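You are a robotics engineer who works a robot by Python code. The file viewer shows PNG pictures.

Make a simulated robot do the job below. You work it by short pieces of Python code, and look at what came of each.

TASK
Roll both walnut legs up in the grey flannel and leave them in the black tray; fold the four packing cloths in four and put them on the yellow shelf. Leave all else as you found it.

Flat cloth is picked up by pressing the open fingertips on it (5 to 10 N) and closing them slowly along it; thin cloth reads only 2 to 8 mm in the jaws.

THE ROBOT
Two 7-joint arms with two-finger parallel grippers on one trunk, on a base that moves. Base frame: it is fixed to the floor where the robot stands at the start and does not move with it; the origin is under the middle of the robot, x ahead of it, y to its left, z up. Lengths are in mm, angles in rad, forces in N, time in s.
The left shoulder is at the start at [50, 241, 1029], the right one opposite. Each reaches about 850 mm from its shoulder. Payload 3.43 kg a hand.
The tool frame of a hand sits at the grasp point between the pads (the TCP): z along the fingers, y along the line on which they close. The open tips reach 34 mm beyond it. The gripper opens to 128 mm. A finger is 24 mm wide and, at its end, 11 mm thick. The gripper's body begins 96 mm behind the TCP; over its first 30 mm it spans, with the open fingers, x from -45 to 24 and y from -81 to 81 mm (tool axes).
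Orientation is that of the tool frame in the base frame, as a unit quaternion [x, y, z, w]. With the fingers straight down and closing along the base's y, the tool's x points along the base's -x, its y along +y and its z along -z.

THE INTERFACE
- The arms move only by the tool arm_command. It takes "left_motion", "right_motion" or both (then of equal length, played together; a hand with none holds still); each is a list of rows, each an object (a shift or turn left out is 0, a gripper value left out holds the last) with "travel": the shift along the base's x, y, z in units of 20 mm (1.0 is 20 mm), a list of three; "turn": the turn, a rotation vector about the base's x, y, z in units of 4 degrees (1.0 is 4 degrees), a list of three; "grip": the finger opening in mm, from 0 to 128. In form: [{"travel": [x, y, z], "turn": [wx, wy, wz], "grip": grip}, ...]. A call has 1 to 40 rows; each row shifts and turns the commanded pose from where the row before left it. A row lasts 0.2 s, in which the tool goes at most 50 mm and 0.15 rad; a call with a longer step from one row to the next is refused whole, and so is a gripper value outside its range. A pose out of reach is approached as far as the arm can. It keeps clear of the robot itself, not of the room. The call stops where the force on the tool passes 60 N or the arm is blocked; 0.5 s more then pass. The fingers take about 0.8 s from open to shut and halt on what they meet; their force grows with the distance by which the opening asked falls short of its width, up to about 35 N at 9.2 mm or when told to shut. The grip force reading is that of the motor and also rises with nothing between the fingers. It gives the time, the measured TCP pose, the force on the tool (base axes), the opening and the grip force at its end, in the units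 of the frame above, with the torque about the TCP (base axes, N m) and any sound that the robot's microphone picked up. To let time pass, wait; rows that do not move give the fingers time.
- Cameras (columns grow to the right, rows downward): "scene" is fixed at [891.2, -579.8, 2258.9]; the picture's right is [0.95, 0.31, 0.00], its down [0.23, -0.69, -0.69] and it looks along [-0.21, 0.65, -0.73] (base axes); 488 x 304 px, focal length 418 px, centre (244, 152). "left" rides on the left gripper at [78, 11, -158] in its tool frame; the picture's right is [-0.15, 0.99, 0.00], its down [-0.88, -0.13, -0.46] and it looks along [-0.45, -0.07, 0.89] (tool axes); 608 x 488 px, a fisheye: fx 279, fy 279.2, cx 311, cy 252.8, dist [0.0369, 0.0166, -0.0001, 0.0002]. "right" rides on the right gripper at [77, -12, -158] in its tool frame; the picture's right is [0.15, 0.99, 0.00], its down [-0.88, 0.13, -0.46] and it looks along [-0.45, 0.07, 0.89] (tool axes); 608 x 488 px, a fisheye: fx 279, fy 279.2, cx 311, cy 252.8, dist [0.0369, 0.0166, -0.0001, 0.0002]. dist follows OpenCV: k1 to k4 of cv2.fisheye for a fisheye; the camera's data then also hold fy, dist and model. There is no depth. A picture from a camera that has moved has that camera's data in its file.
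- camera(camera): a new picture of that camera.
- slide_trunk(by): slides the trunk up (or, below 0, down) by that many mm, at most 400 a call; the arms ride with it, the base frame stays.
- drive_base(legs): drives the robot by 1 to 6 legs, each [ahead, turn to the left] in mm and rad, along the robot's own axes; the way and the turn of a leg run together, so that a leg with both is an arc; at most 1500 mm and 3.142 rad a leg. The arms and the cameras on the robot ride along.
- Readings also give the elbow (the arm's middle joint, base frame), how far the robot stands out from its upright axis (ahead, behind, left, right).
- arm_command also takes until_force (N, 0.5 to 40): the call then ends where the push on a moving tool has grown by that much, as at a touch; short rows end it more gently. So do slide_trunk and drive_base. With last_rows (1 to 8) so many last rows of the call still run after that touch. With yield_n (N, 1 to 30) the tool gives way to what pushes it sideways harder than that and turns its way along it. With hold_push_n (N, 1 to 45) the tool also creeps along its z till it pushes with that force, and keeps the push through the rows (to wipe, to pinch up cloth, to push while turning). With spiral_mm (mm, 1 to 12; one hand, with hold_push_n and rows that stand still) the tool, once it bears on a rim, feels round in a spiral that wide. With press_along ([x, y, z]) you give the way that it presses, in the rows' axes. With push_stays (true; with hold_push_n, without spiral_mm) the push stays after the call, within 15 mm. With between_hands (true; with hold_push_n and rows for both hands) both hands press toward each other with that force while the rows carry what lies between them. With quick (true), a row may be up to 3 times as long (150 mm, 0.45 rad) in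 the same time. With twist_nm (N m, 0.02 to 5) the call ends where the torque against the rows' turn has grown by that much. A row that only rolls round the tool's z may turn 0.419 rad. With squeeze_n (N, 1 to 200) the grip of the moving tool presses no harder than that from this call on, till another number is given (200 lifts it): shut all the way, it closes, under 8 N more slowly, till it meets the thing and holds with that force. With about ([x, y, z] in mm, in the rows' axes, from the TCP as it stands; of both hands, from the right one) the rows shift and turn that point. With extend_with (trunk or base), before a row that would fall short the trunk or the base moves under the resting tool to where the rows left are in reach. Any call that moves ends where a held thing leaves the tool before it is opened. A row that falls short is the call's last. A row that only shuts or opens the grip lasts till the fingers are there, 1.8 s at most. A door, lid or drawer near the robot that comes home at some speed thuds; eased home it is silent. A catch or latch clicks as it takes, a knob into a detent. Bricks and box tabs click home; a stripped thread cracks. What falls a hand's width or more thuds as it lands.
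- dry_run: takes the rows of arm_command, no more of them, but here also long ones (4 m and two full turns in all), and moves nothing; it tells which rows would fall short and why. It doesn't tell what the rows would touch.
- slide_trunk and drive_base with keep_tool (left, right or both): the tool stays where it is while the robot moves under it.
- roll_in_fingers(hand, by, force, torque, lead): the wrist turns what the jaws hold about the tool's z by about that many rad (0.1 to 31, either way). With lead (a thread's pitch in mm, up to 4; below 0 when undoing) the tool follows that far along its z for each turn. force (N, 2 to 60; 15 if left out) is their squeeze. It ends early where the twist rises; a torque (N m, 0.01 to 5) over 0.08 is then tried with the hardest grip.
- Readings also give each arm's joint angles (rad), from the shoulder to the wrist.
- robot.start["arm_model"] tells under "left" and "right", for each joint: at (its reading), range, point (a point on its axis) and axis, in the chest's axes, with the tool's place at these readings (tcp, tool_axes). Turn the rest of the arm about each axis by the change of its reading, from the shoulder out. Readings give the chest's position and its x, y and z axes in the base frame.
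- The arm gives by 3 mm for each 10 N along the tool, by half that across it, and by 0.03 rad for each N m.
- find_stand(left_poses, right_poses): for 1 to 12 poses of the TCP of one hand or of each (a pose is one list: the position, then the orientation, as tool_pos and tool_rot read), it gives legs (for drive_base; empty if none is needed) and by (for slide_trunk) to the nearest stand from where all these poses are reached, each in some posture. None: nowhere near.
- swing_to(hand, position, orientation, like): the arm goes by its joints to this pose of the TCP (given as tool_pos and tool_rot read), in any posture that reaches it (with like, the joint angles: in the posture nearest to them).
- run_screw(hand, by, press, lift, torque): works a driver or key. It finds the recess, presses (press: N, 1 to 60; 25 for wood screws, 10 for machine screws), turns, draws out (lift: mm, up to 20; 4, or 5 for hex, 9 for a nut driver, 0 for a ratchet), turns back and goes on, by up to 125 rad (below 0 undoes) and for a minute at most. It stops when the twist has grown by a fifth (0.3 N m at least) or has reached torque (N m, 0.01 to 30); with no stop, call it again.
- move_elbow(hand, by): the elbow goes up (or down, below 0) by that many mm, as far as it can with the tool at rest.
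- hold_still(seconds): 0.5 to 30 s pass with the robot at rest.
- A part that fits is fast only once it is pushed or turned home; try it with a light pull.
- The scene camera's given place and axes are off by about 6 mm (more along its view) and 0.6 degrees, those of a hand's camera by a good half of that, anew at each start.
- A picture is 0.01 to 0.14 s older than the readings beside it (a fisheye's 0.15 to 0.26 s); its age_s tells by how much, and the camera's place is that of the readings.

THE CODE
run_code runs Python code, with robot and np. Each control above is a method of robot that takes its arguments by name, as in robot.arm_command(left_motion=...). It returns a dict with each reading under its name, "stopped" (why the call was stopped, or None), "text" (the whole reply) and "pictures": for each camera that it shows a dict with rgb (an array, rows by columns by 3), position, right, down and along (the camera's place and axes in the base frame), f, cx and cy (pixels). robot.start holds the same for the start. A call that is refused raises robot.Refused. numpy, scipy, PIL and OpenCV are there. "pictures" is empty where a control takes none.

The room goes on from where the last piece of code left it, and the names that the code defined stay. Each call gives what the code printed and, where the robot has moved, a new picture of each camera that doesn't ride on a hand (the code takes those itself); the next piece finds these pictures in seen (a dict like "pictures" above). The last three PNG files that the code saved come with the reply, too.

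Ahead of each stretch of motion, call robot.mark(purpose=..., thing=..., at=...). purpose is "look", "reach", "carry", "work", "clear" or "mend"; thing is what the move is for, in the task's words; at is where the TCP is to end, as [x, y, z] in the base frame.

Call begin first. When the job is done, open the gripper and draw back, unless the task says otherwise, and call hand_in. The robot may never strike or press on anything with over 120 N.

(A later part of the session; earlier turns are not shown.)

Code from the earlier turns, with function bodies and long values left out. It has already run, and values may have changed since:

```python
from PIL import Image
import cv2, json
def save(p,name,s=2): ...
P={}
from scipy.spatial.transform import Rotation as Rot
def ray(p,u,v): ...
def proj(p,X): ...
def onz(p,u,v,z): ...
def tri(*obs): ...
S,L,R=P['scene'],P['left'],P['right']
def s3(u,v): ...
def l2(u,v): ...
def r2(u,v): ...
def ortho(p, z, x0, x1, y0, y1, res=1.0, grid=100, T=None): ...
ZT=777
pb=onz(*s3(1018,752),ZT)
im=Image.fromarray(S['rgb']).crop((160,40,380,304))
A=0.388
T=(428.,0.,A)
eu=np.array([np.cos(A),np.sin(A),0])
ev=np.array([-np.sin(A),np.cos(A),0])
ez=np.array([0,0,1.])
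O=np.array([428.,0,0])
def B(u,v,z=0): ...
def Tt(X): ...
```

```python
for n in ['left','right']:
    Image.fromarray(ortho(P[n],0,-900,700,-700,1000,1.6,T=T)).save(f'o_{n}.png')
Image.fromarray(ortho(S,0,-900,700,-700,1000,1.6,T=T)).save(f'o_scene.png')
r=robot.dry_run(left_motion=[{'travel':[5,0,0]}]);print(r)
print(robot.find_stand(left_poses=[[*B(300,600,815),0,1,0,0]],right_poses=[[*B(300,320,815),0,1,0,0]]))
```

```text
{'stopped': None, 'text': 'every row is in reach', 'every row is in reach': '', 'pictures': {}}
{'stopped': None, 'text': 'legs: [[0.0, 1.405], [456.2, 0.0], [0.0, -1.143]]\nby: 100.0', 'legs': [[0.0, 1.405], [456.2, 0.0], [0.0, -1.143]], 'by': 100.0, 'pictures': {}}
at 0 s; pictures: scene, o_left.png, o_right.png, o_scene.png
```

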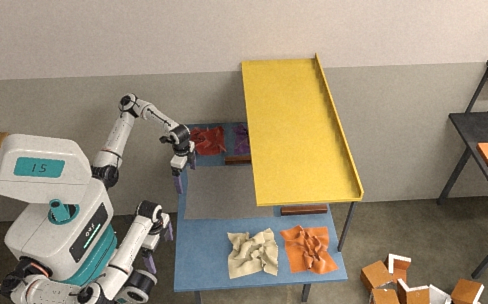

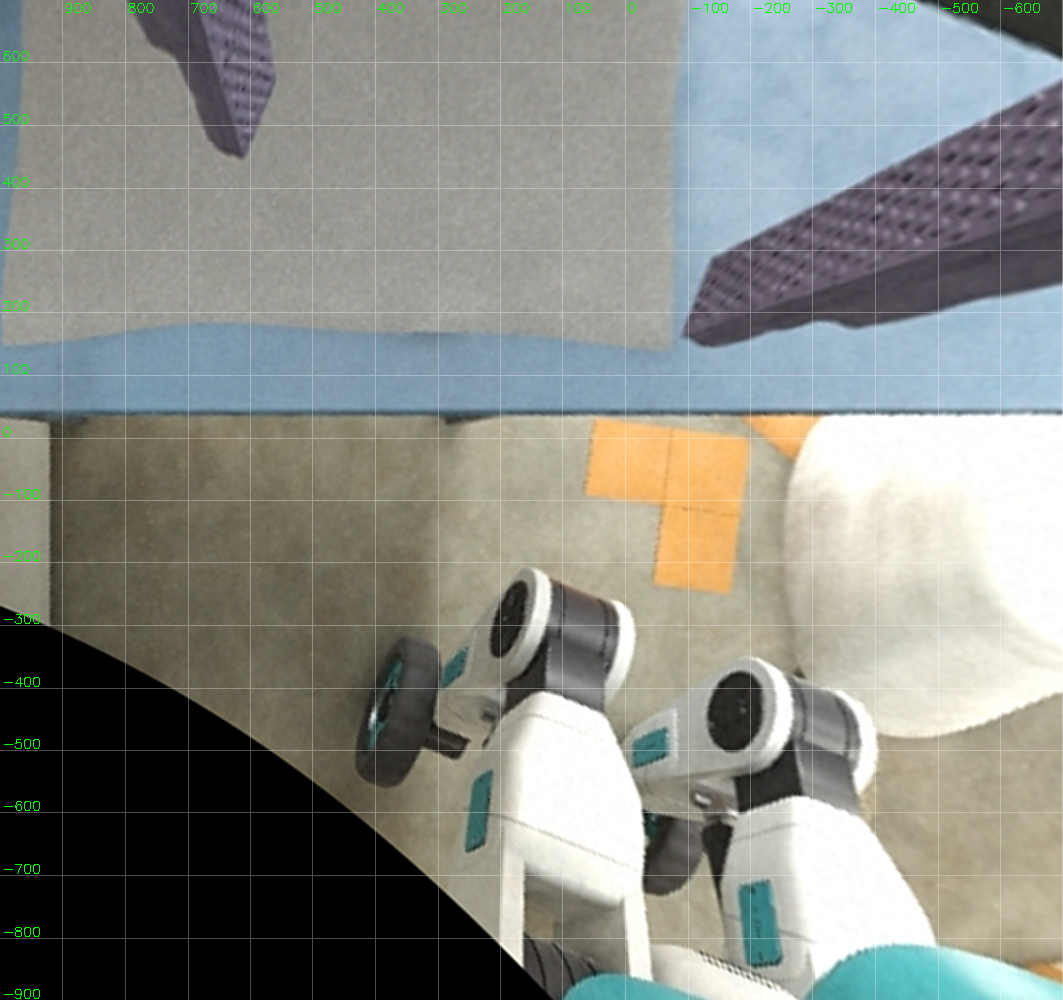

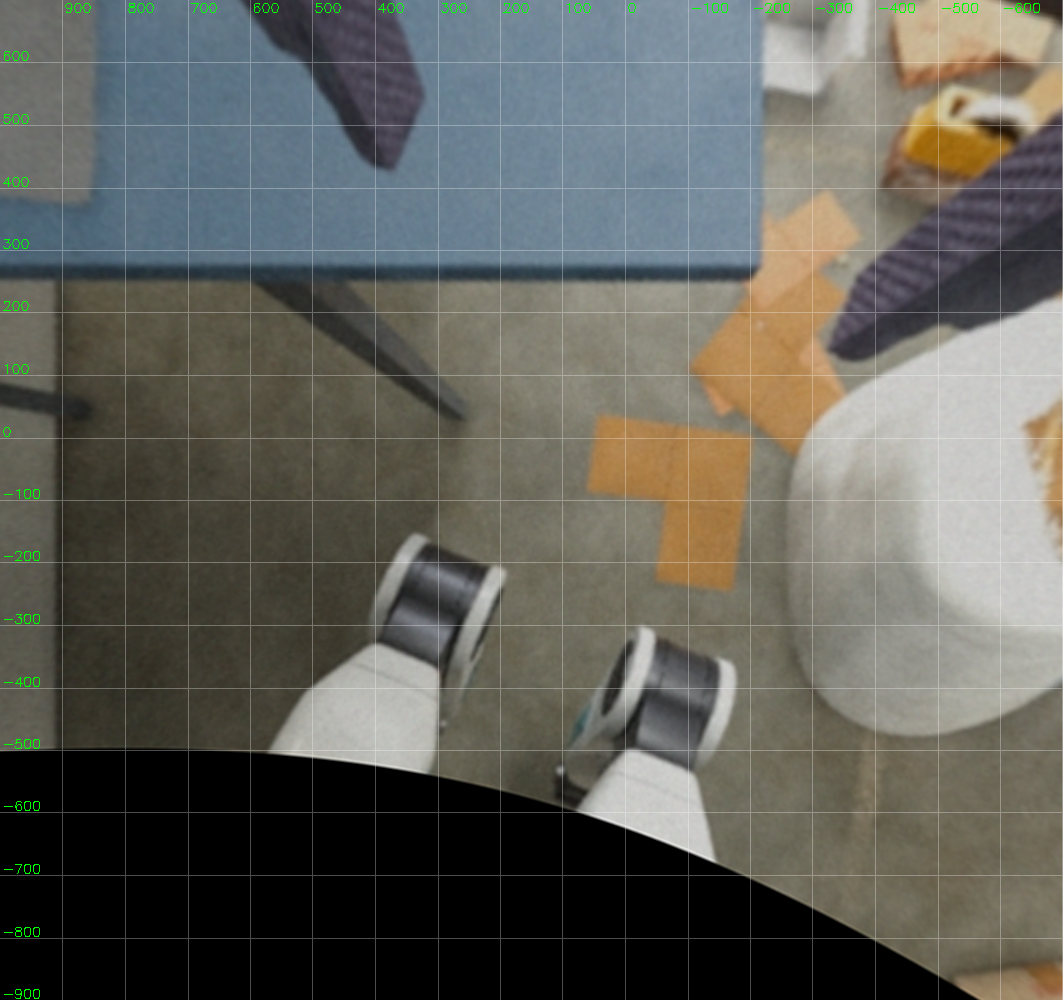

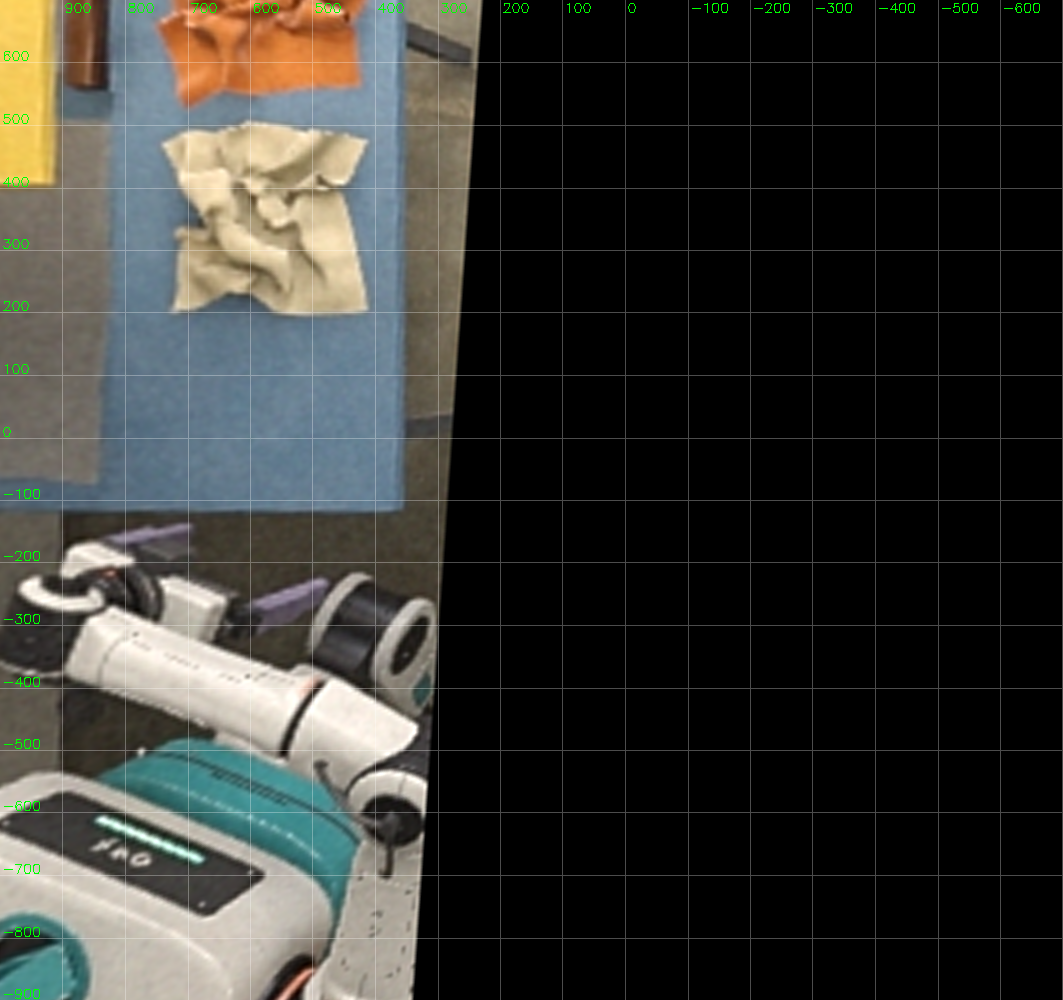

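```python
def ony(p,u,v,y):
    o,d=ray(p,u,v);return o+d*(y-o[1])/d[1]
for n,uv in dict(belly=(351,720),belly2=(330,780),chest=(340,635),chest2=(235,790),head=(275,525),head2=(240,600),kneeR=(470,850)).items():
    print(n,[ony(*s3(*uv),y).round() for y in (-120,0,120)])
for uv in [(130,200),(240,40),(180,80),(60,250),(125,75)]:
    print(uv,[ony(*l2(*uv),y).round() for y in (-100,0,100)])
im=Image.fromarray(S['rgb']).crop((0,80,220,304));im.resize((im.width*5,im.height*5),Image.BICUBIC).save('a.png')
AM=robot.start['arm_model']
def fk(side,q,full=False):
    m=AM[side];Rm=np.eye(3);t=np.zeros(3);pts=[];axs=[]
    for i in range(7):
        a=np.array(m['axis'][i]);a=a/np.linalg.norm(a);p=np.array(m['point'][i])
        pts.append(Rm@p+t);axs.append(Rm@a)
        K=np.array([[0,-a[2],a[1]],[a[2],0,-a[0]],[-a[1],a[0],0]]);d=q[i]-m['at'][i]
        Ri=np.eye(3)+np.sin(d)*K+(1-np.cos(d))*K@K
        t=Rm@(p-Ri@p)+t;Rm=Rm@Ri
    tcp=Rm@np.array(m['tcp'])+t;Rt=Rm@np.array(m['tool_axes']).T
    return (tcp,Rt,np.array(pts),np.array(axs)) if full else (tcp,Rt)
for s in ['left','right']:
    a=fk(s,np.zeros(7),True);print(s,a[0].round(),a[1].round(2),a[2].round(),a[3].round(2),sep='\n')
```

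```text
belly [array([ 380., -120., 1281.]), array([ 246.,    0., 1025.]), array([113., 120., 770.])]
belly2 [array([ 321., -120., 1139.]), array([172.,   0., 847.]), array([ 23., 120., 555.])]
chest [array([ 405., -120., 1423.]), array([ 278.,    0., 1205.]), array([152., 120., 987.])]
chest2 [array([ 178., -120., 1036.]), array([ -9.,   0., 717.]), array([-195.,  120.,  398.])]
head [array([ 385., -120., 1553.]), array([ 253.,    0., 1369.]), array([ 120.,  120., 1185.])]
head2 [array([ 315., -120., 1432.]), array([ 165.,    0., 1216.]), array([  14.,  120., 1000.])]
kneeR [array([ 463., -120., 1080.]), array([352.,   0., 772.]), array([240., 120., 465.])]
(130, 200) [array([  49., -100.,  562.]), array([ 84.,   0., 664.]), array([120., 100., 765.])]
(240, 40) [array([-222., -100.,  266.]), array([-135.,    0.,  425.]), array([-48., 100., 583.])]
(180, 80) [array([-120., -100.,  429.]), array([-52.,   0., 556.]), array([ 15., 100., 683.])]
(60, 250) [array([  96., -100.,  676.]), array([123.,   0., 756.]), array([149., 100., 836.])]
(125, 75) [array([-109., -100.,  530.]), array([-43.,   0., 638.]), array([ 22., 100., 746.])]
left
[  50.  241. -846.]
[[-1. -0.  0.]
 [-0.  1. -0.]
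 [-0. -0. -1.]]
[[  50.  177.    0.]
 [  50.  241.    0.]
 [  50.  241.  -93.]
 [  70.  241. -310.]
 [  50.  241. -406.]
 [  50.  241. -610.]
 [  50.  241. -665.]]
[[ 0. -1.  0.]
 [ 1.  0.  0.]
 [-0.  0.  1.]
 [ 0. -1.  0.]
 [-0.  0.  1.]
 [ 0. -1.  0.]
 [-0.  0.  1.]]
right
[  50. -241. -846.]
[[-1.  0. -0.]
 [ 0.  1.  0.]
 [ 0.  0. -1.]]
[[  50. -177.    0.]
 [  50. -241.    0.]
 [  50. -241.  -93.]
 [  70. -241. -310.]
 [  50. -241. -406.]
 [  50. -241. -610.]
 [  50. -241. -665.]]
[[ 0. -1.  0.]
 [-1.  0.  0.]
 [-0.  0. -1.]
 [-0. -1. -0.]
 [ 0.  0. -1.]
 [-0. -1. -0.]
 [-0.  0. -1.]]
at 0 s; pictures: a.png
```

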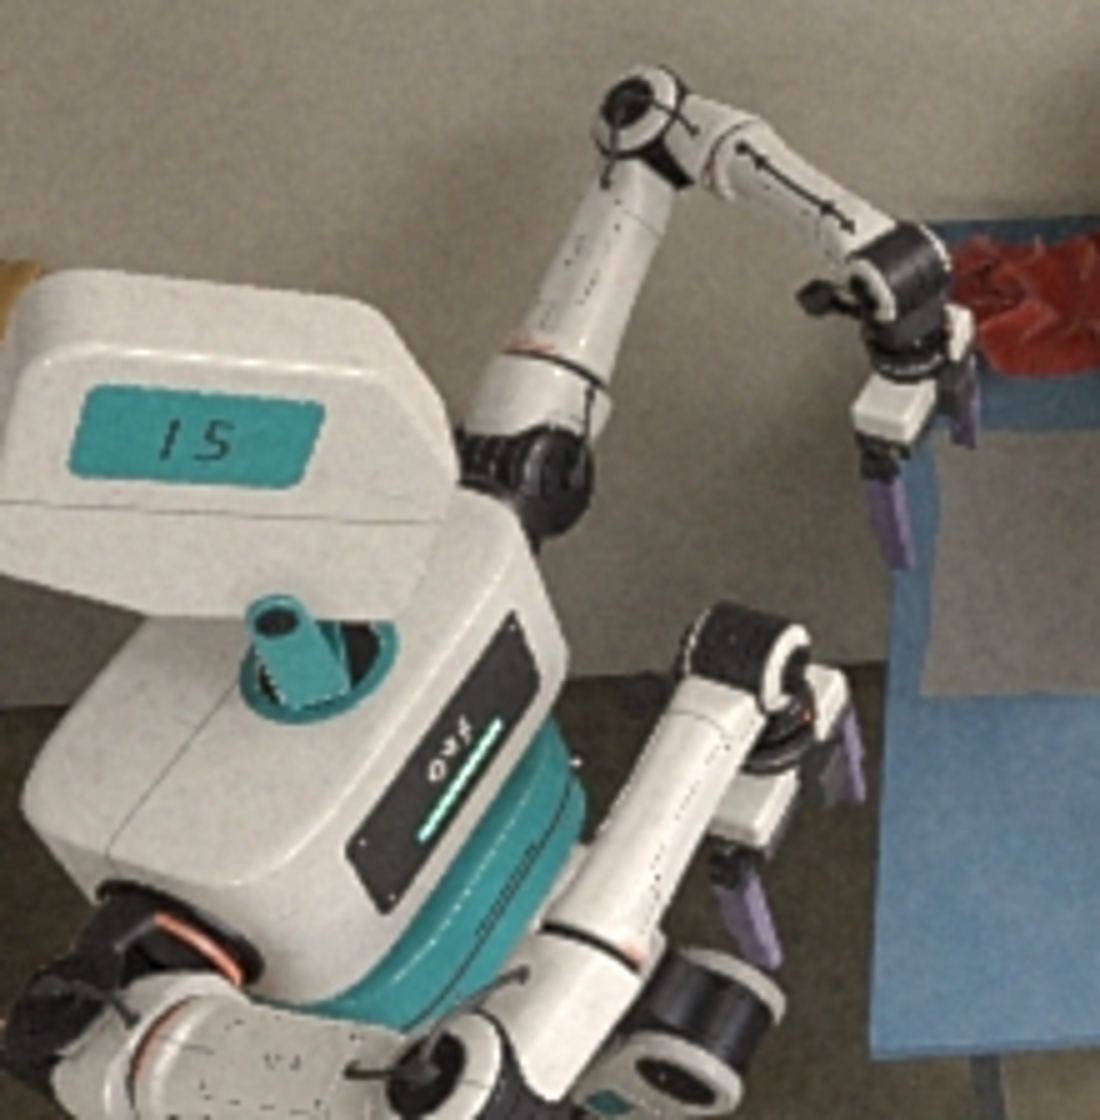

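```python
import time
RT=np.array([eu,ev,ez]).T   # table->base
def Rz(a):c,s=np.cos(a),np.sin(a);return np.array([[c,-s,0],[s,c,0],[0,0,1.]])
def Ry(a):c,s=np.cos(a),np.sin(a);return np.array([[c,0,s],[0,1,0],[-s,0,c]])
def Rx(a):c,s=np.cos(a),np.sin(a);return np.array([[1,0,0],[0,c,-s],[0,s,c]])
D0=np.diag([-1.,1,-1]);rad=np.radians;deg=np.degrees
def ori(yaw=0,pitch=0,roll=0):
    # table frame. yaw 0: camera on the robot's side, closing along v. pitch>0: fingers point along the yaw heading. roll>0: fingers point to the left of it
    return Rz(rad(yaw))@Rx(rad(roll))@Ry(-rad(pitch))@D0
RNG={s:np.array(AM[s]['range']) for s in AM}
def ikall(side,p,Rm,psis):
    # chest frame; psi 0 = elbow down, >0 outward
    sg=1 if side=='left' else -1
    Sh=np.array([50,241.2*sg,0]);W=p-236*Rm[:,2];d=W-Sh;D=np.linalg.norm(d)
    a,b=np.hypot(310,20),np.hypot(300,20)
    if D>a+b-0.5 or D<100:return []
    q4=np.pi-np.arccos((a*a+b*b-D*D)/(2*a*b))+np.arctan(20/310)+np.arctan(20/300)
    e0=np.array([20,0,-310.]);w0=e0+Ry(-q4)@np.array([-20,0,-300.])
    n0=w0/D;m0=e0-(e0@n0)*n0;m0/=np.linalg.norm(m0);F0=np.array([n0,m0,np.cross(n0,m0)]).T
    n=d/D;dn=-ez+(ez@n)*n;dn/=np.linalg.norm(dn);ou=np.cross(n,dn)*sg
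    out=[]
    for psi in psis:
        m=np.cos(psi)*dn+np.sin(psi)*ou
        R3=np.array([n,m,np.cross(n,m)]).T@F0.T
        e=Rot.from_matrix(R3).as_euler('YXZ')
        Rw=(R3@Ry(-q4)).T@Rm@D0.T
        w=Rot.from_matrix(Rw).as_euler('ZYZ')
        for ee in (e,np.array([e[0]+np.pi,np.pi-e[1],e[2]+np.pi])):
          for ww in (w,np.array([w[0]+np.pi,-w[1],w[2]+np.pi])):
            q=np.array([-ee[0],ee[1]*sg,ee[2]*sg,q4,ww[0]*sg,-ww[1],ww[2]*sg]);q=(q+np.pi)%(2*np.pi)-np.pi
            mg=min((q-RNG[side][:,0]).min(),(RNG[side][:,1]-q).min())
            if mg>0: out.append((psi,q,mg,Sh+R3@e0,W))
    return out
for s in ['left','right']:
    q=np.array(AM[s]['at']);p,Rm=fk(s,q)
    sol=ikall(s,p,Rm,rad(np.arange(0,180,2)));b=min(sol,key=lambda x:np.abs(x[1]-q).max());print(s,deg(b[0]),b[1].round(2),q.round(2),b[3].round())
ZSH=1150;WALL=905;USH=305
def boxd(X,lo,hi):
    return np.linalg.norm(np.maximum(np.maximum(np.array(lo)-X,X-np.array(hi)),0),axis=-1)
def armpts(side,Sh,E,W,p,Rm):
    pts=[];rs=[]
    for t in np.linspace(0,1,5):pts.append(Sh+(E-Sh)*t);rs.append(58 if t in(0,1) else 45)
    for t in np.linspace(0.2,1,5):pts.append(E+(W-E)*t);rs.append(52 if t==1 else 42)
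    for l,r in [((0,0,-180),45),((-10,55,-112),35),((-10,-55,-112),35),((-10,0,-125),38),((85,0,-165),28)]:pts.append(p+Rm@np.array(l,float));rs.append(r)
    return np.array(pts),np.array(rs)
def clear(pts,rs):
    return dict(wall=(WALL-pts[:,1]-rs).min(),shelf=(boxd(pts,[USH,90,ZSH-25],[660,905,ZSH])-rs).min(),table=(boxd(pts,[0,0,745],[655,905,ZT])-rs).min())
def feas(side,stand,p,Rm,psis=rad(np.arange(-30,171,10))):
    u,v,h,z=stand;C=np.array([u,v,z]);Rc=Rz(rad(h));sg=1 if side=='left' else -1;res=[]
    p=np.array(p,float)
    for psi,q,mg,E,W in ikall(side,Rc.T@(p-C),Rc.T@Rm,psis):
        if abs(q[4])>2.3 and 0:continue
        pts,rs=armpts(side,C+Rc@np.array([50,241*sg,0]),C+Rc@E,C+Rc@W,p,Rm)
        c=clear(pts,rs);pc=(pts-C)@Rc
        c['torso']=(boxd(pc[2:],[-120,-110,-330],[115,110,60])-50-rs[2:]).min()
        res.append((round(deg(psi)),q,mg,c))
    return res
def summ(side,stand,p,Rm):
    r=feas(side,stand,p,Rm);ok=sorted({x[0] for x in r if x[2]>.08 and min(x[3].values())>10})
    C=np.array([stand[0],stand[1],stand[3]]);Sh=C+Rz(rad(stand[2]))@np.array([50,241*(1 if side=='left' else -1),0])
    D=np.linalg.norm(np.array(p)-236*Rm[:,2]-Sh)
    return f"D={D:.0f} ok={(ok[0],ok[-1],len(ok)) if ok else None}"
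Z0=ZT+34
poses={'leg1':('left',(320,632,Z0+4),ori(0,15)),'leg2':('right',(535,322,Z0-3),ori(0,40)),
'putA':('left',(310,462,Z0+6),ori(-90,15)),'putB':('right',(270,462,Z0),ori(90,40)),
'farL':('left',(412,580,Z0),ori(-90,10)),'farR':('right',(412,345,Z0),ori(90,10)),
'nearL':('left',(35,580,Z0),ori(-90,0)),'nearR':('right',(35,345,Z0),ori(90,0)),
'tray':('left',(565,640,Z0+15),Ry(-rad(25))@ori(-90,0))}
for st in [(-225,460,0,1029),(-225,460,0,1129),(-225,420,0,1100),(-320,420,0,1200)]:
    print(st)
    for k,(s,p,Rm) in poses.items():print('  ',k,summ(s,st,p,Rm))
```

```text
left 100.0 [ 0.29  1.95 -0.02  2.08  2.03 -1.63  0.47] [ 0.29  1.94 -0.02  2.08  2.02 -1.64  0.47] [ 36. 529. 115.]
right 98.0 [ 1.9   0.06 -1.45  1.57 -1.24  1.7  -1.59] [ 1.9   0.06 -1.46  1.57 -1.24  1.7  -1.59] [ 343. -240.  103.]
(-225, 460, 0, 1029)
   leg1 D=440 ok=(50, 130, 2)
   leg2 D=569 ok=(-20, 140, 17)
   putA D=517 ok=(40, 140, 11)
   putB D=456 ok=(40, 130, 10)
   farL D=593 ok=(-30, 140, 18)
   farR D=593 ok=(-30, 140, 18)
   nearL D=243 ok=None
   nearR D=246 ok=None
   tray D=643 ok=None
(-225, 460, 0, 1129)
   leg1 D=448 ok=(20, 130, 5)
   leg2 D=585 ok=(-20, 140, 17)
   putA D=523 ok=(10, 140, 14)
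   putB D=475 ok=(0, 130, 14)
   farL D=599 ok=(-30, 120, 16)
   farR D=599 ok=(-30, 120, 16)
   nearL D=256 ok=None
   nearR D=258 ok=None
   tray D=649 ok=None
(-225, 420, 0, 1100)
   leg1 D=439 ok=(40, 130, 5)
   leg2 D=587 ok=(-10, 140, 16)
   putA D=507 ok=(30, 140, 12)
   putB D=476 ok=(0, 140, 15)
   farL D=591 ok=(-30, 120, 16)
   farR D=603 ok=(-30, 140, 18)
   nearL D=231 ok=None
   nearR D=273 ok=None
   tray D=643 ok=None
(-320, 420, 0, 1200)
   leg1 D=553 ok=(-30, 130, 17)
   leg2 D=701 ok=None
   putA D=616 ok=None
   putB D=593 ok=(-20, 130, 16)
   farL D=701 ok=None
   farR D=711 ok=None
   nearL D=351 ok=(50, 130, 4)
   nearR D=379 ok=(50, 130, 9)
   tray D=753 ok=None
at 0 s; pictures: none, as the robot has not moved
```

```python
from scipy.interpolate import PchipInterpolator
ST=dict(robot.start);LOG=[]
def upd(r):
    for k,v in r.items():
        if k not in('pictures',):ST[k]=v
    LOG.append({k:v for k,v in r.items() if k!='pictures'});return r
def pose(s):return Tt(ST[s+'_tool_pos']),RT.T@Rot.from_quat(ST[s+'_tool_rot']).as_matrix()
def chest():return Tt(ST['chest position']),RT.T@np.array(ST['chest axes']).T
def psi_of(s,q):
    sg=1 if s=='left' else -1
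    p,Rm,pts,_=fk(s,q,True);Sh=pts[1];n=pts[5]-Sh;n/=np.linalg.norm(n);dn=-ez+(ez@n)*n;dn/=np.linalg.norm(dn);ou=np.cross(n,dn)*sg
    e=pts[3]-Sh;return deg(np.arctan2(e@ou,e@dn))
def show(sides=('left','right')):
    C,Rc=chest();print('t',ST['clock'],'stopped',ST['stopped'],'chest',C.round(),'hd',round(deg(np.arctan2(Rc[1,0],Rc[0,0])),1),'out',ST.get('stands out'))
    for s in sides:
        p,Rm=pose(s);q=np.array(ST[s+'_joint angles'])
        print(' ',s,p.round(1),'z',Rm[:,2].round(2),'y',Rm[:,1].round(2),'w',ST[s+'_grip_width'],'gf',ST[s+'_gripper_force'],'F',(RT.T@np.array(ST[s+'_force'])).round(1),'elb',Tt(ST[s+'_elbow']).round(),'psi',round(psi_of(s,q)),'q',q.round(2))
    ex=[l for l in ST['text'].split('\n') if not any(l.startswith(k) for k in('clock','left_','right_','trunk travel','robot x','stands out','chest'))]
    if ex:print('  >>',ex)
def plan(L=None,R=None,v=32.,w=0.11,n=None,ease=True):
    # L,R: lists of (pos,rot,grip) in the table frame (None = keep), equal length; returns sampled poses
    W={s:x for s,x in(('left',L),('right',R)) if x};K=len(next(iter(W.values())));keys={}
    for s,x in W.items():
        p,Rm=pose(s);g=GR[s];ks=[(p,Rm,g)]
        for a in x:
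            a=list(a)+[None]*(3-len(a))
            p=p if a[0] is None else np.array(a[0],float);Rm=Rm if a[1] is None else a[1];g=g if a[2] is None else a[2];ks.append((p,Rm,g))
        keys[s]=ks
    vs=np.broadcast_to(v,(K,))
    dur=[max(max(np.linalg.norm(ks[i+1][0]-ks[i][0])/vs[i],Rot.from_matrix(ks[i+1][1]@ks[i][1].T).magnitude()/w,.5) for ks in keys.values()) for i in range(K)]
    t=np.r_[0,np.cumsum(dur)];N=n or int(np.ceil(t[-1]+(1.5 if ease else 0)))
    x=np.arange(1,N+1,dtype=float);sp=np.ones(N)
    if ease and N>=4:sp[0]=.45;sp[-1]=.35;sp[-2]=.8;sp[1]=.85
    ts=np.cumsum(sp)/sp.sum()*t[-1];out={}
    for s,ks in keys.items():
        Pp=PchipInterpolator(t,np.array([k[0] for k in ks]))(ts) if K>1 else np.array([ks[0][0]+(ks[1][0]-ks[0][0])*a/t[-1] for a in ts])
        seq=[]
        for a,pp in zip(ts,Pp):
            i=min(np.searchsorted(t,a,side='right')-1,K-1);f=(a-t[i])/(t[i+1]-t[i])
            rv=Rot.from_matrix(ks[i+1][1]@ks[i][1].T).as_rotvec()
            seq.append((pp,Rot.from_rotvec(rv*f).as_matrix()@ks[i][1],ks[i+1][2]))
        out[s]=seq
    return out
GR={'left':128,'right':128}
def rows_of(s,seq):
    p,Rm=pose(s);rows=[];g0=GR[s]
    for pp,RR,g in seq:
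        row={'travel':(RT@(pp-p)/20).round(4).tolist(),'turn':(deg(RT@Rot.from_matrix(RR@Rm.T).as_rotvec())/4).round(4).tolist()}
        if g!=g0:row['grip']=float(g);g0=g
        rows.append(row);p,Rm=pp,RR
    return rows
def predict(pl,verbose=True):
    C,Rc=chest();res={}
    for s,seq in pl.items():
        q=np.array(ST[s+'_joint angles']);mn={};ps=[];tr=[];mgm=9;err=0
        for pp,RR,g in seq:
            pt=Rc.T@(pp-C);Rt=Rc.T@RR
            for it in range(8):
                p,Rm,pts,ax=fk(s,q,True);e=np.r_[(pt-p)/1000,Rot.from_matrix(Rt@Rm.T).as_rotvec()*.3]
                J=np.vstack([np.cross(ax,(p-pts)/1000).T,ax.T*.3]);dq=J.T@np.linalg.solve(J@J.T+1e-4*np.eye(6),e)
                q=np.clip(q+dq*min(1,.3/max(np.abs(dq).max(),1e-9)),RNG[s][:,0],RNG[s][:,1])
            p,Rm,pts,ax=fk(s,q,True);err=max(err,np.linalg.norm(p-pt))
            a,rs=armpts(s,C+Rc@pts[1],C+Rc@pts[3],C+Rc@pts[5],pp,RR);c=clear(a,rs);tr.append((a,rs))
            for k in c:mn[k]=min(mn.get(k,1e9),round(c[k]))
            mgm=min(mgm,(q-RNG[s][:,0]).min(),(RNG[s][:,1]-q).min());ps.append(round(psi_of(s,q)))
        res[s]=tr
        if verbose:print(' pred',s,len(seq),'rows',mn,'jm',round(mgm,2),'err',round(err,1),'psi',ps[::max(1,len(ps)//5)],ps[-1],'q',q.round(2))
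    if len(res)==2:
        d=min((np.linalg.norm(a[0][:,None]-b[0][None],axis=-1)-a[1][:,None]-b[1][None]).min() for a,b in zip(res['left'],res['right']))
        if verbose:print(' arms gap',round(d))
def dry(pl):
    r=robot.dry_run(**{s+'_motion':rows_of(s,seq) for s,seq in pl.items()});print(' dry:',r['text']);return r['text'].startswith('every row is in reach')
def go(pl,quiet=False,**kw):
    r=upd(robot.arm_command(**{s+'_motion':rows_of(s,seq) for s,seq in pl.items()},**kw))
    for s,seq in pl.items():GR[s]=seq[-1][2]
    if not quiet:show(tuple(pl))
    return r
def mark(purpose,thing,p):robot.mark(purpose=purpose,thing=thing,at=[float(x) for x in B(*p).round()])
def cam(c):
    p=robot.camera(camera=c)['pictures'][c];P[c]=p;PICS.append((c,ST['clock'],p));return p
PICS=[('scene',0,S),('left',0,L),('right',0,R)];S0,L0,R0=S,L,R
C,Rc=chest();print(C,Rc.round(3))
pl=plan(L=[(C+Rc@np.array([380,290,-100]),Rc@ori(0,20),80)],R=[(C+Rc@np.array([400,-60,-110]),Rc@ori(0,30),80)])
predict(pl);dry(pl)
```

```text
[-396.18572696  161.9285946  1029.        ] [[ 0.926  0.378  0.   ]
 [-0.378  0.926  0.   ]
 [ 0.     0.     1.   ]]
 pred left 7 rows {'wall': 210, 'shelf': 206, 'table': 226} jm 0.2 err 0.0 psi [100, 101, 104, 108, 112, 116, 117] 117 q [-0.09  2.17  0.37  2.32  1.9  -1.12  0.91]
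 pred right 7 rows {'wall': 756, 'shelf': 288, 'table': 219} jm 0.3 err 0.0 psi [99, 100, 101, 103, 104, 104, 105] 105 q [ 1.98  0.45 -1.59  2.21 -1.7   1.58 -1.38]
 arms gap 171
 dry: every row is in reach
at 0 s; pictures: scene
```

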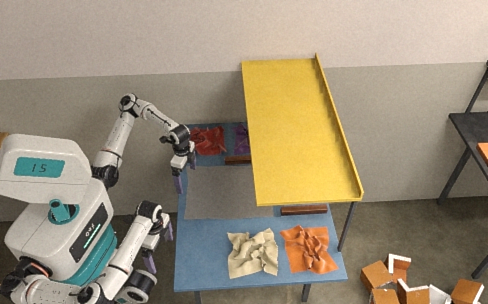

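```python
mark('reach','walnut legs',(320,632,815))
upd(robot.slide_trunk(by=100));show()
L1,R1=cam('left'),cam('right')
C,Rc=chest()
pl=plan(L=[(C+Rc@np.array([420,290,-130]),Rc@ori(0,20),80)],R=[(C+Rc@np.array([420,-60,-130]),Rc@ori(0,30),80)])
predict(pl);go(pl)
save(R1,'a.png');save(cam('left'),'left.png');save(cam('right'),'right.png')
```

```text
t 1.8 stopped None chest [-396.  162. 1129.] hd -22.2 out [420.0, 280.0, 600.0, 300.0]
  left [  48.2  424.7 1035.3] z [ 0. -0. -1.] y [ 0.38  0.93 -0.  ] w 128.2 gf 0.0 F [ 2.1 -0.6 -0.8] elb [-161.  639. 1241.] psi 99 q [ 0.29  1.94 -0.02  2.08  2.02 -1.64  0.47]
  right [ -33.9   75.1 1040.8] z [-0.  0. -1.] y [0.38 0.93 0.  ] w 128.2 gf 0.0 F [ 0.1 -0.4 -1.1] elb [-169. -190. 1233.] psi 98 q [ 1.9   0.06 -1.46  1.57 -1.23  1.7  -1.59]
 pred left 7 rows {'wall': 211, 'shelf': 174, 'table': 295} jm 0.29 err 0.0 psi [100, 103, 107, 112, 117, 120, 122] 122 q [-0.3   2.23  0.4   2.22  1.82 -1.    0.92]
 pred right 7 rows {'wall': 757, 'shelf': 278, 'table': 293} jm 0.33 err 0.0 psi [99, 100, 101, 102, 103, 104, 104] 104 q [ 1.94  0.45 -1.65  2.17 -1.77  1.53 -1.41]
 arms gap 171
t 3.7 stopped None chest [-396.  162. 1129.] hd -22.2 out [450.0, 280.0, 550.0, 420.0]
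  left [102.  271.2 999.2] z [ 0.32 -0.13 -0.94] y [0.38 0.92 0.  ] w 79.6 gf 0.0 F [ 0.3 -0.4  0.7] elb [ -98.  559. 1313.] psi 122 q [-0.3   2.24  0.4   2.22  1.82 -1.    0.92]
  right [-30.6 -52.3 999.8] z [ 0.46 -0.19 -0.87] y [ 0.37  0.93 -0.  ] w 80.3 gf 0.1 F [-0.2  1.7 -0.6] elb [-236. -291. 1227.] psi 103 q [ 1.92  0.46 -1.63  2.17 -1.77  1.55 -1.42]
  >> ["left joints allow a turn about the tool's z of: [3.84, -2.269]", "right joints allow a turn about the tool's z of: [4.538, -1.571]"]
at 4 s; pictures: scene, a.png, left.png, right.png
```

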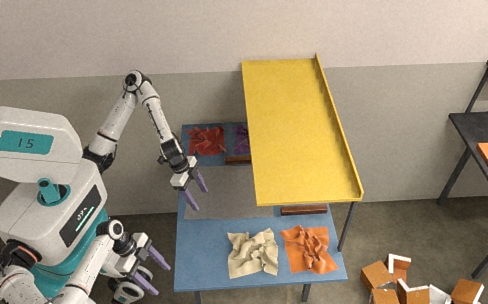

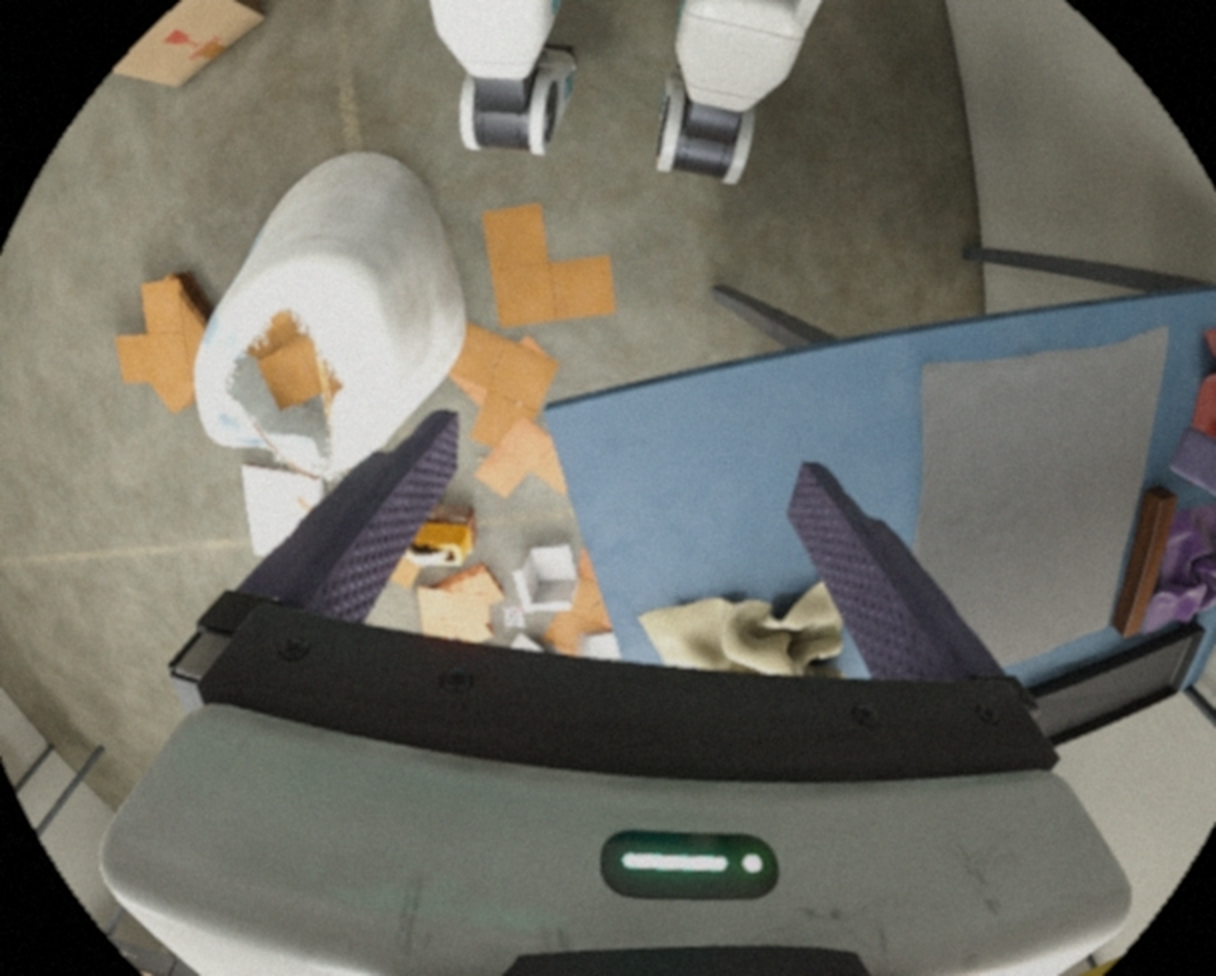

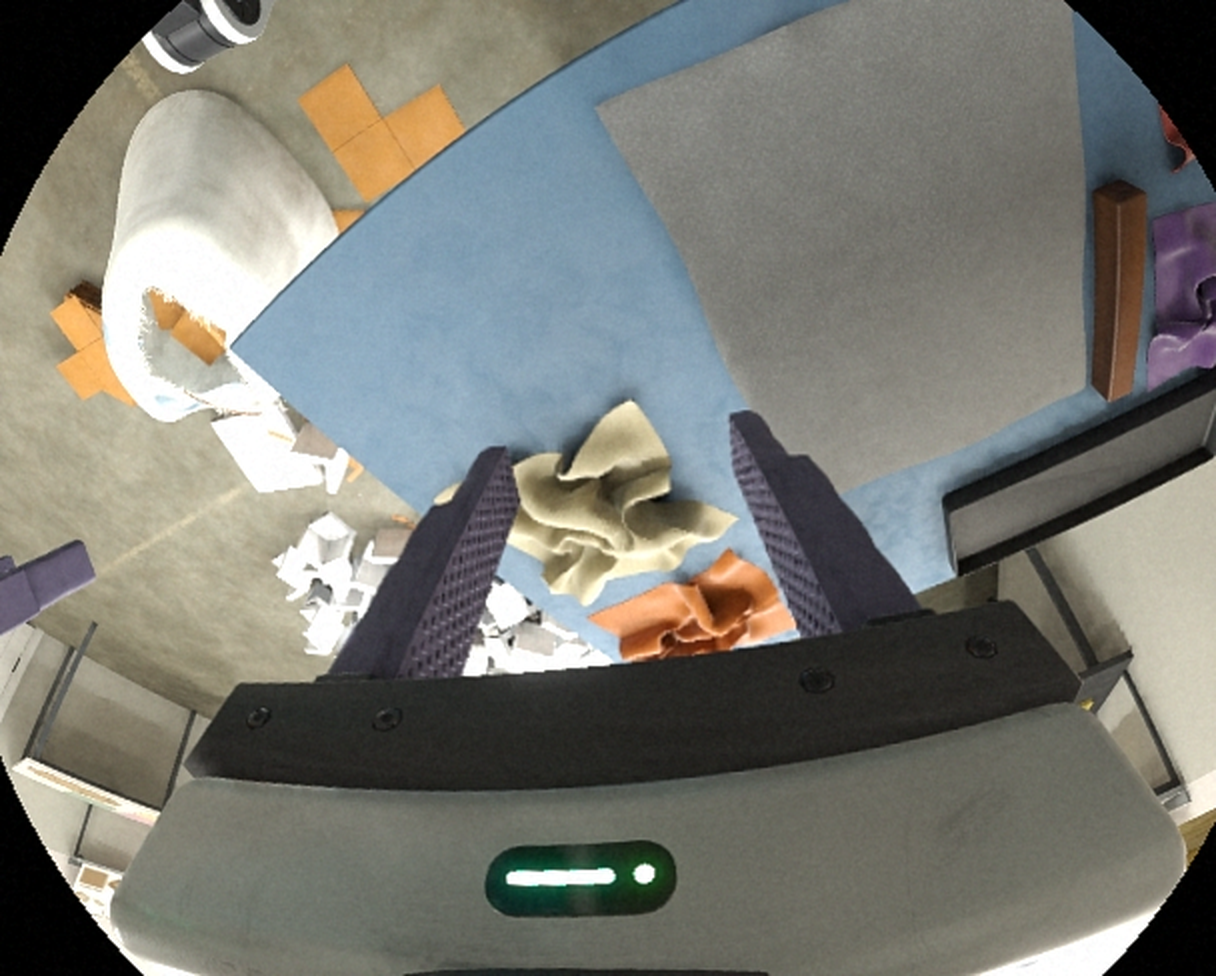

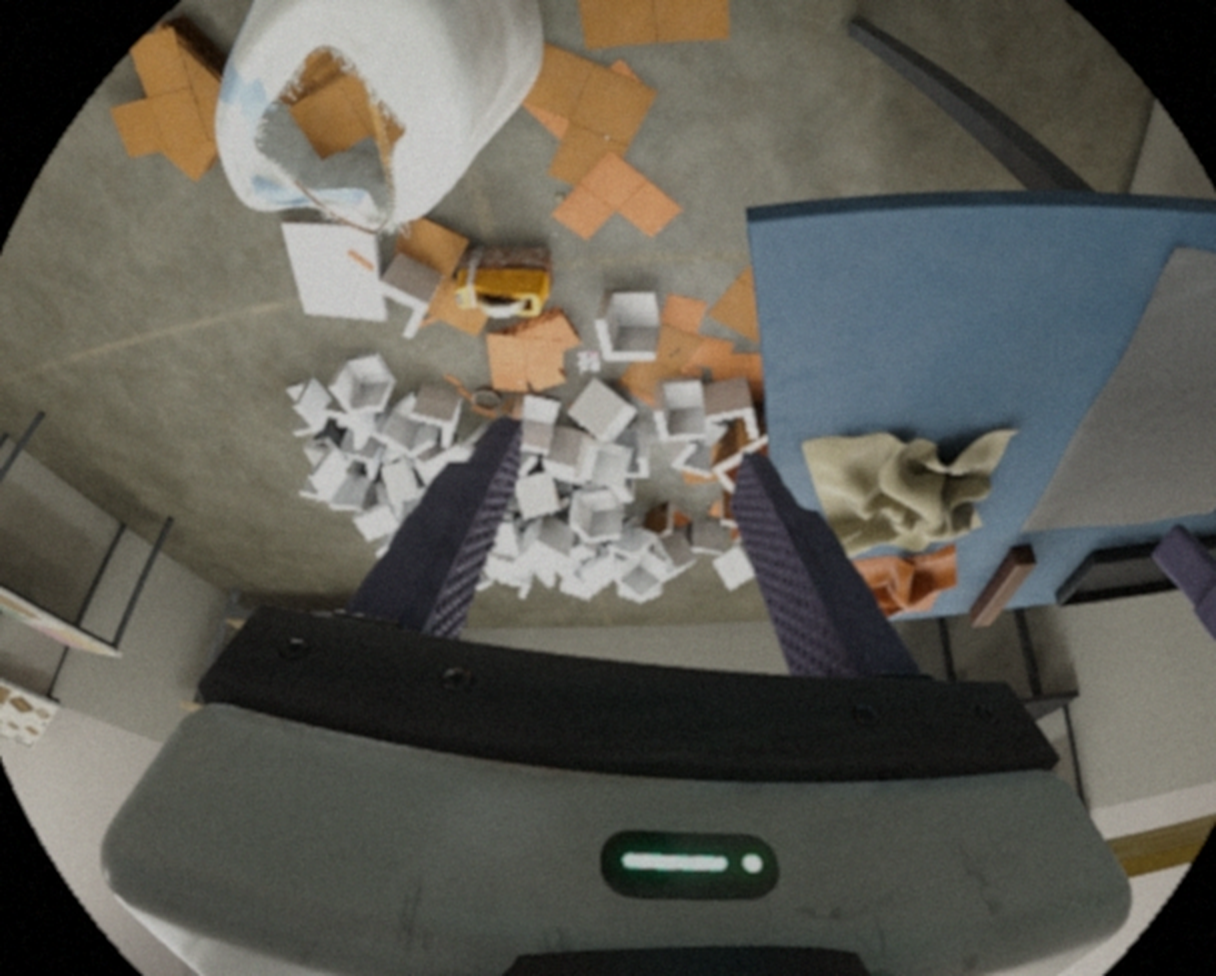

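```python
L2,R2=P['left'],P['right']
def h2(p,u,v):return (p,(u+.5)/2-.5,(v+.5)/2-.5)
def triT(*o):X,e=tri(*o);return Tt(X).round(1),e
print('knee rays',[ (ony(*h2(R1,505,150),-117)).round(),(ony(*h2(R1,698,180),125)).round()])
print('kneeR',tri(h2(R1,505,150),h2(L2,190,68)))
print('tbl corner',triT(h2(L0,180,597),h2(R0,527,458),h2(R1,546,408),h2(L2,230,347),h2(R2,748,220)))
print('fl NR',triT(h2(L0,447,441),h2(R0,992,400),h2(R1,922,366),h2(L2,596,106),h2(R2,1172,251)))
print('fl NL',triT(h2(L0,897,194),h2(R1,1167,327)))
print('fl FR',triT(h2(L2,843,491),h2(R2,1025,529)))
# shelf front edge seen from below by the right camera
for uv in [(1120,845),(1200,822),(1120,876),(1200,858)]:
    o,d=ray(*h2(R2,*uv));o=Tt(o);d=RT.T@d;print(uv,[(o+d*(u-o[0])/d[0]).round() for u in (280,310,340)])
S1=seen['scene']
for z in (1100,1150,1200): print(z,[Tt(onz(*s3(u,v),z)).round()[:2] for u,v in [(771,612),(1083,595),(725,185),(946,176)]])
Image.fromarray(ortho(L2,780,-50,750,-50,1000,0.875,T=T)).save('o_left.png')
Image.fromarray(ortho(R2,780,-50,750,-50,1000,0.875,T=T)).save('o_right.png')
im=Image.fromarray(R2['rgb']).crop((440,230,608,488));im.resize((im.width*5,im.height*5),Image.BICUBIC).save('a.png')
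```

```text
knee rays [array([ 192., -117.,  457.]), array([202., 125., 488.])]
kneeR (array([ 198.4, -104.7,  513.4]), [1.5, 1.5])
tbl corner (array([3.000e-01, 3.800e+00, 7.801e+02]), [0.9, 2.4, 1.3, 2.5, 2.2])
fl NR (array([ 29. , 312.7, 783.5]), [3.7, 1.3, 1.9, 4.1, 5.4])
fl NL (array([ 32.2, 617.3, 778. ]), [3.4, 3.4])
fl FR (array([468.7, 344.8, 742.6]), [8.2, 8.2])
(1120, 845) [array([ 280.,  259., 1133.]), array([ 310.,  277., 1135.]), array([ 340.,  295., 1137.])]
(1200, 822) [array([ 280.,  337., 1130.]), array([ 310.,  360., 1132.]), array([ 340.,  383., 1134.])]
(1120, 876) [array([ 280.,  256., 1156.]), array([ 310.,  274., 1160.]), array([ 340.,  291., 1163.])]
(1200, 858) [array([ 280.,  331., 1157.]), array([ 310.,  354., 1161.]), array([ 340.,  377., 1165.])]
1100 [array([311., 131.]), array([672., 130.]), array([314., 971.]), array([670., 971.])]
1150 [array([307.,  95.]), array([652.,  94.]), array([309., 898.]), array([650., 898.])]
1200 [array([303.,  58.]), array([632.,  57.]), array([305., 825.]), array([631., 826.])]
at 4 s; pictures: o_left.png, o_right.png, a.png
```

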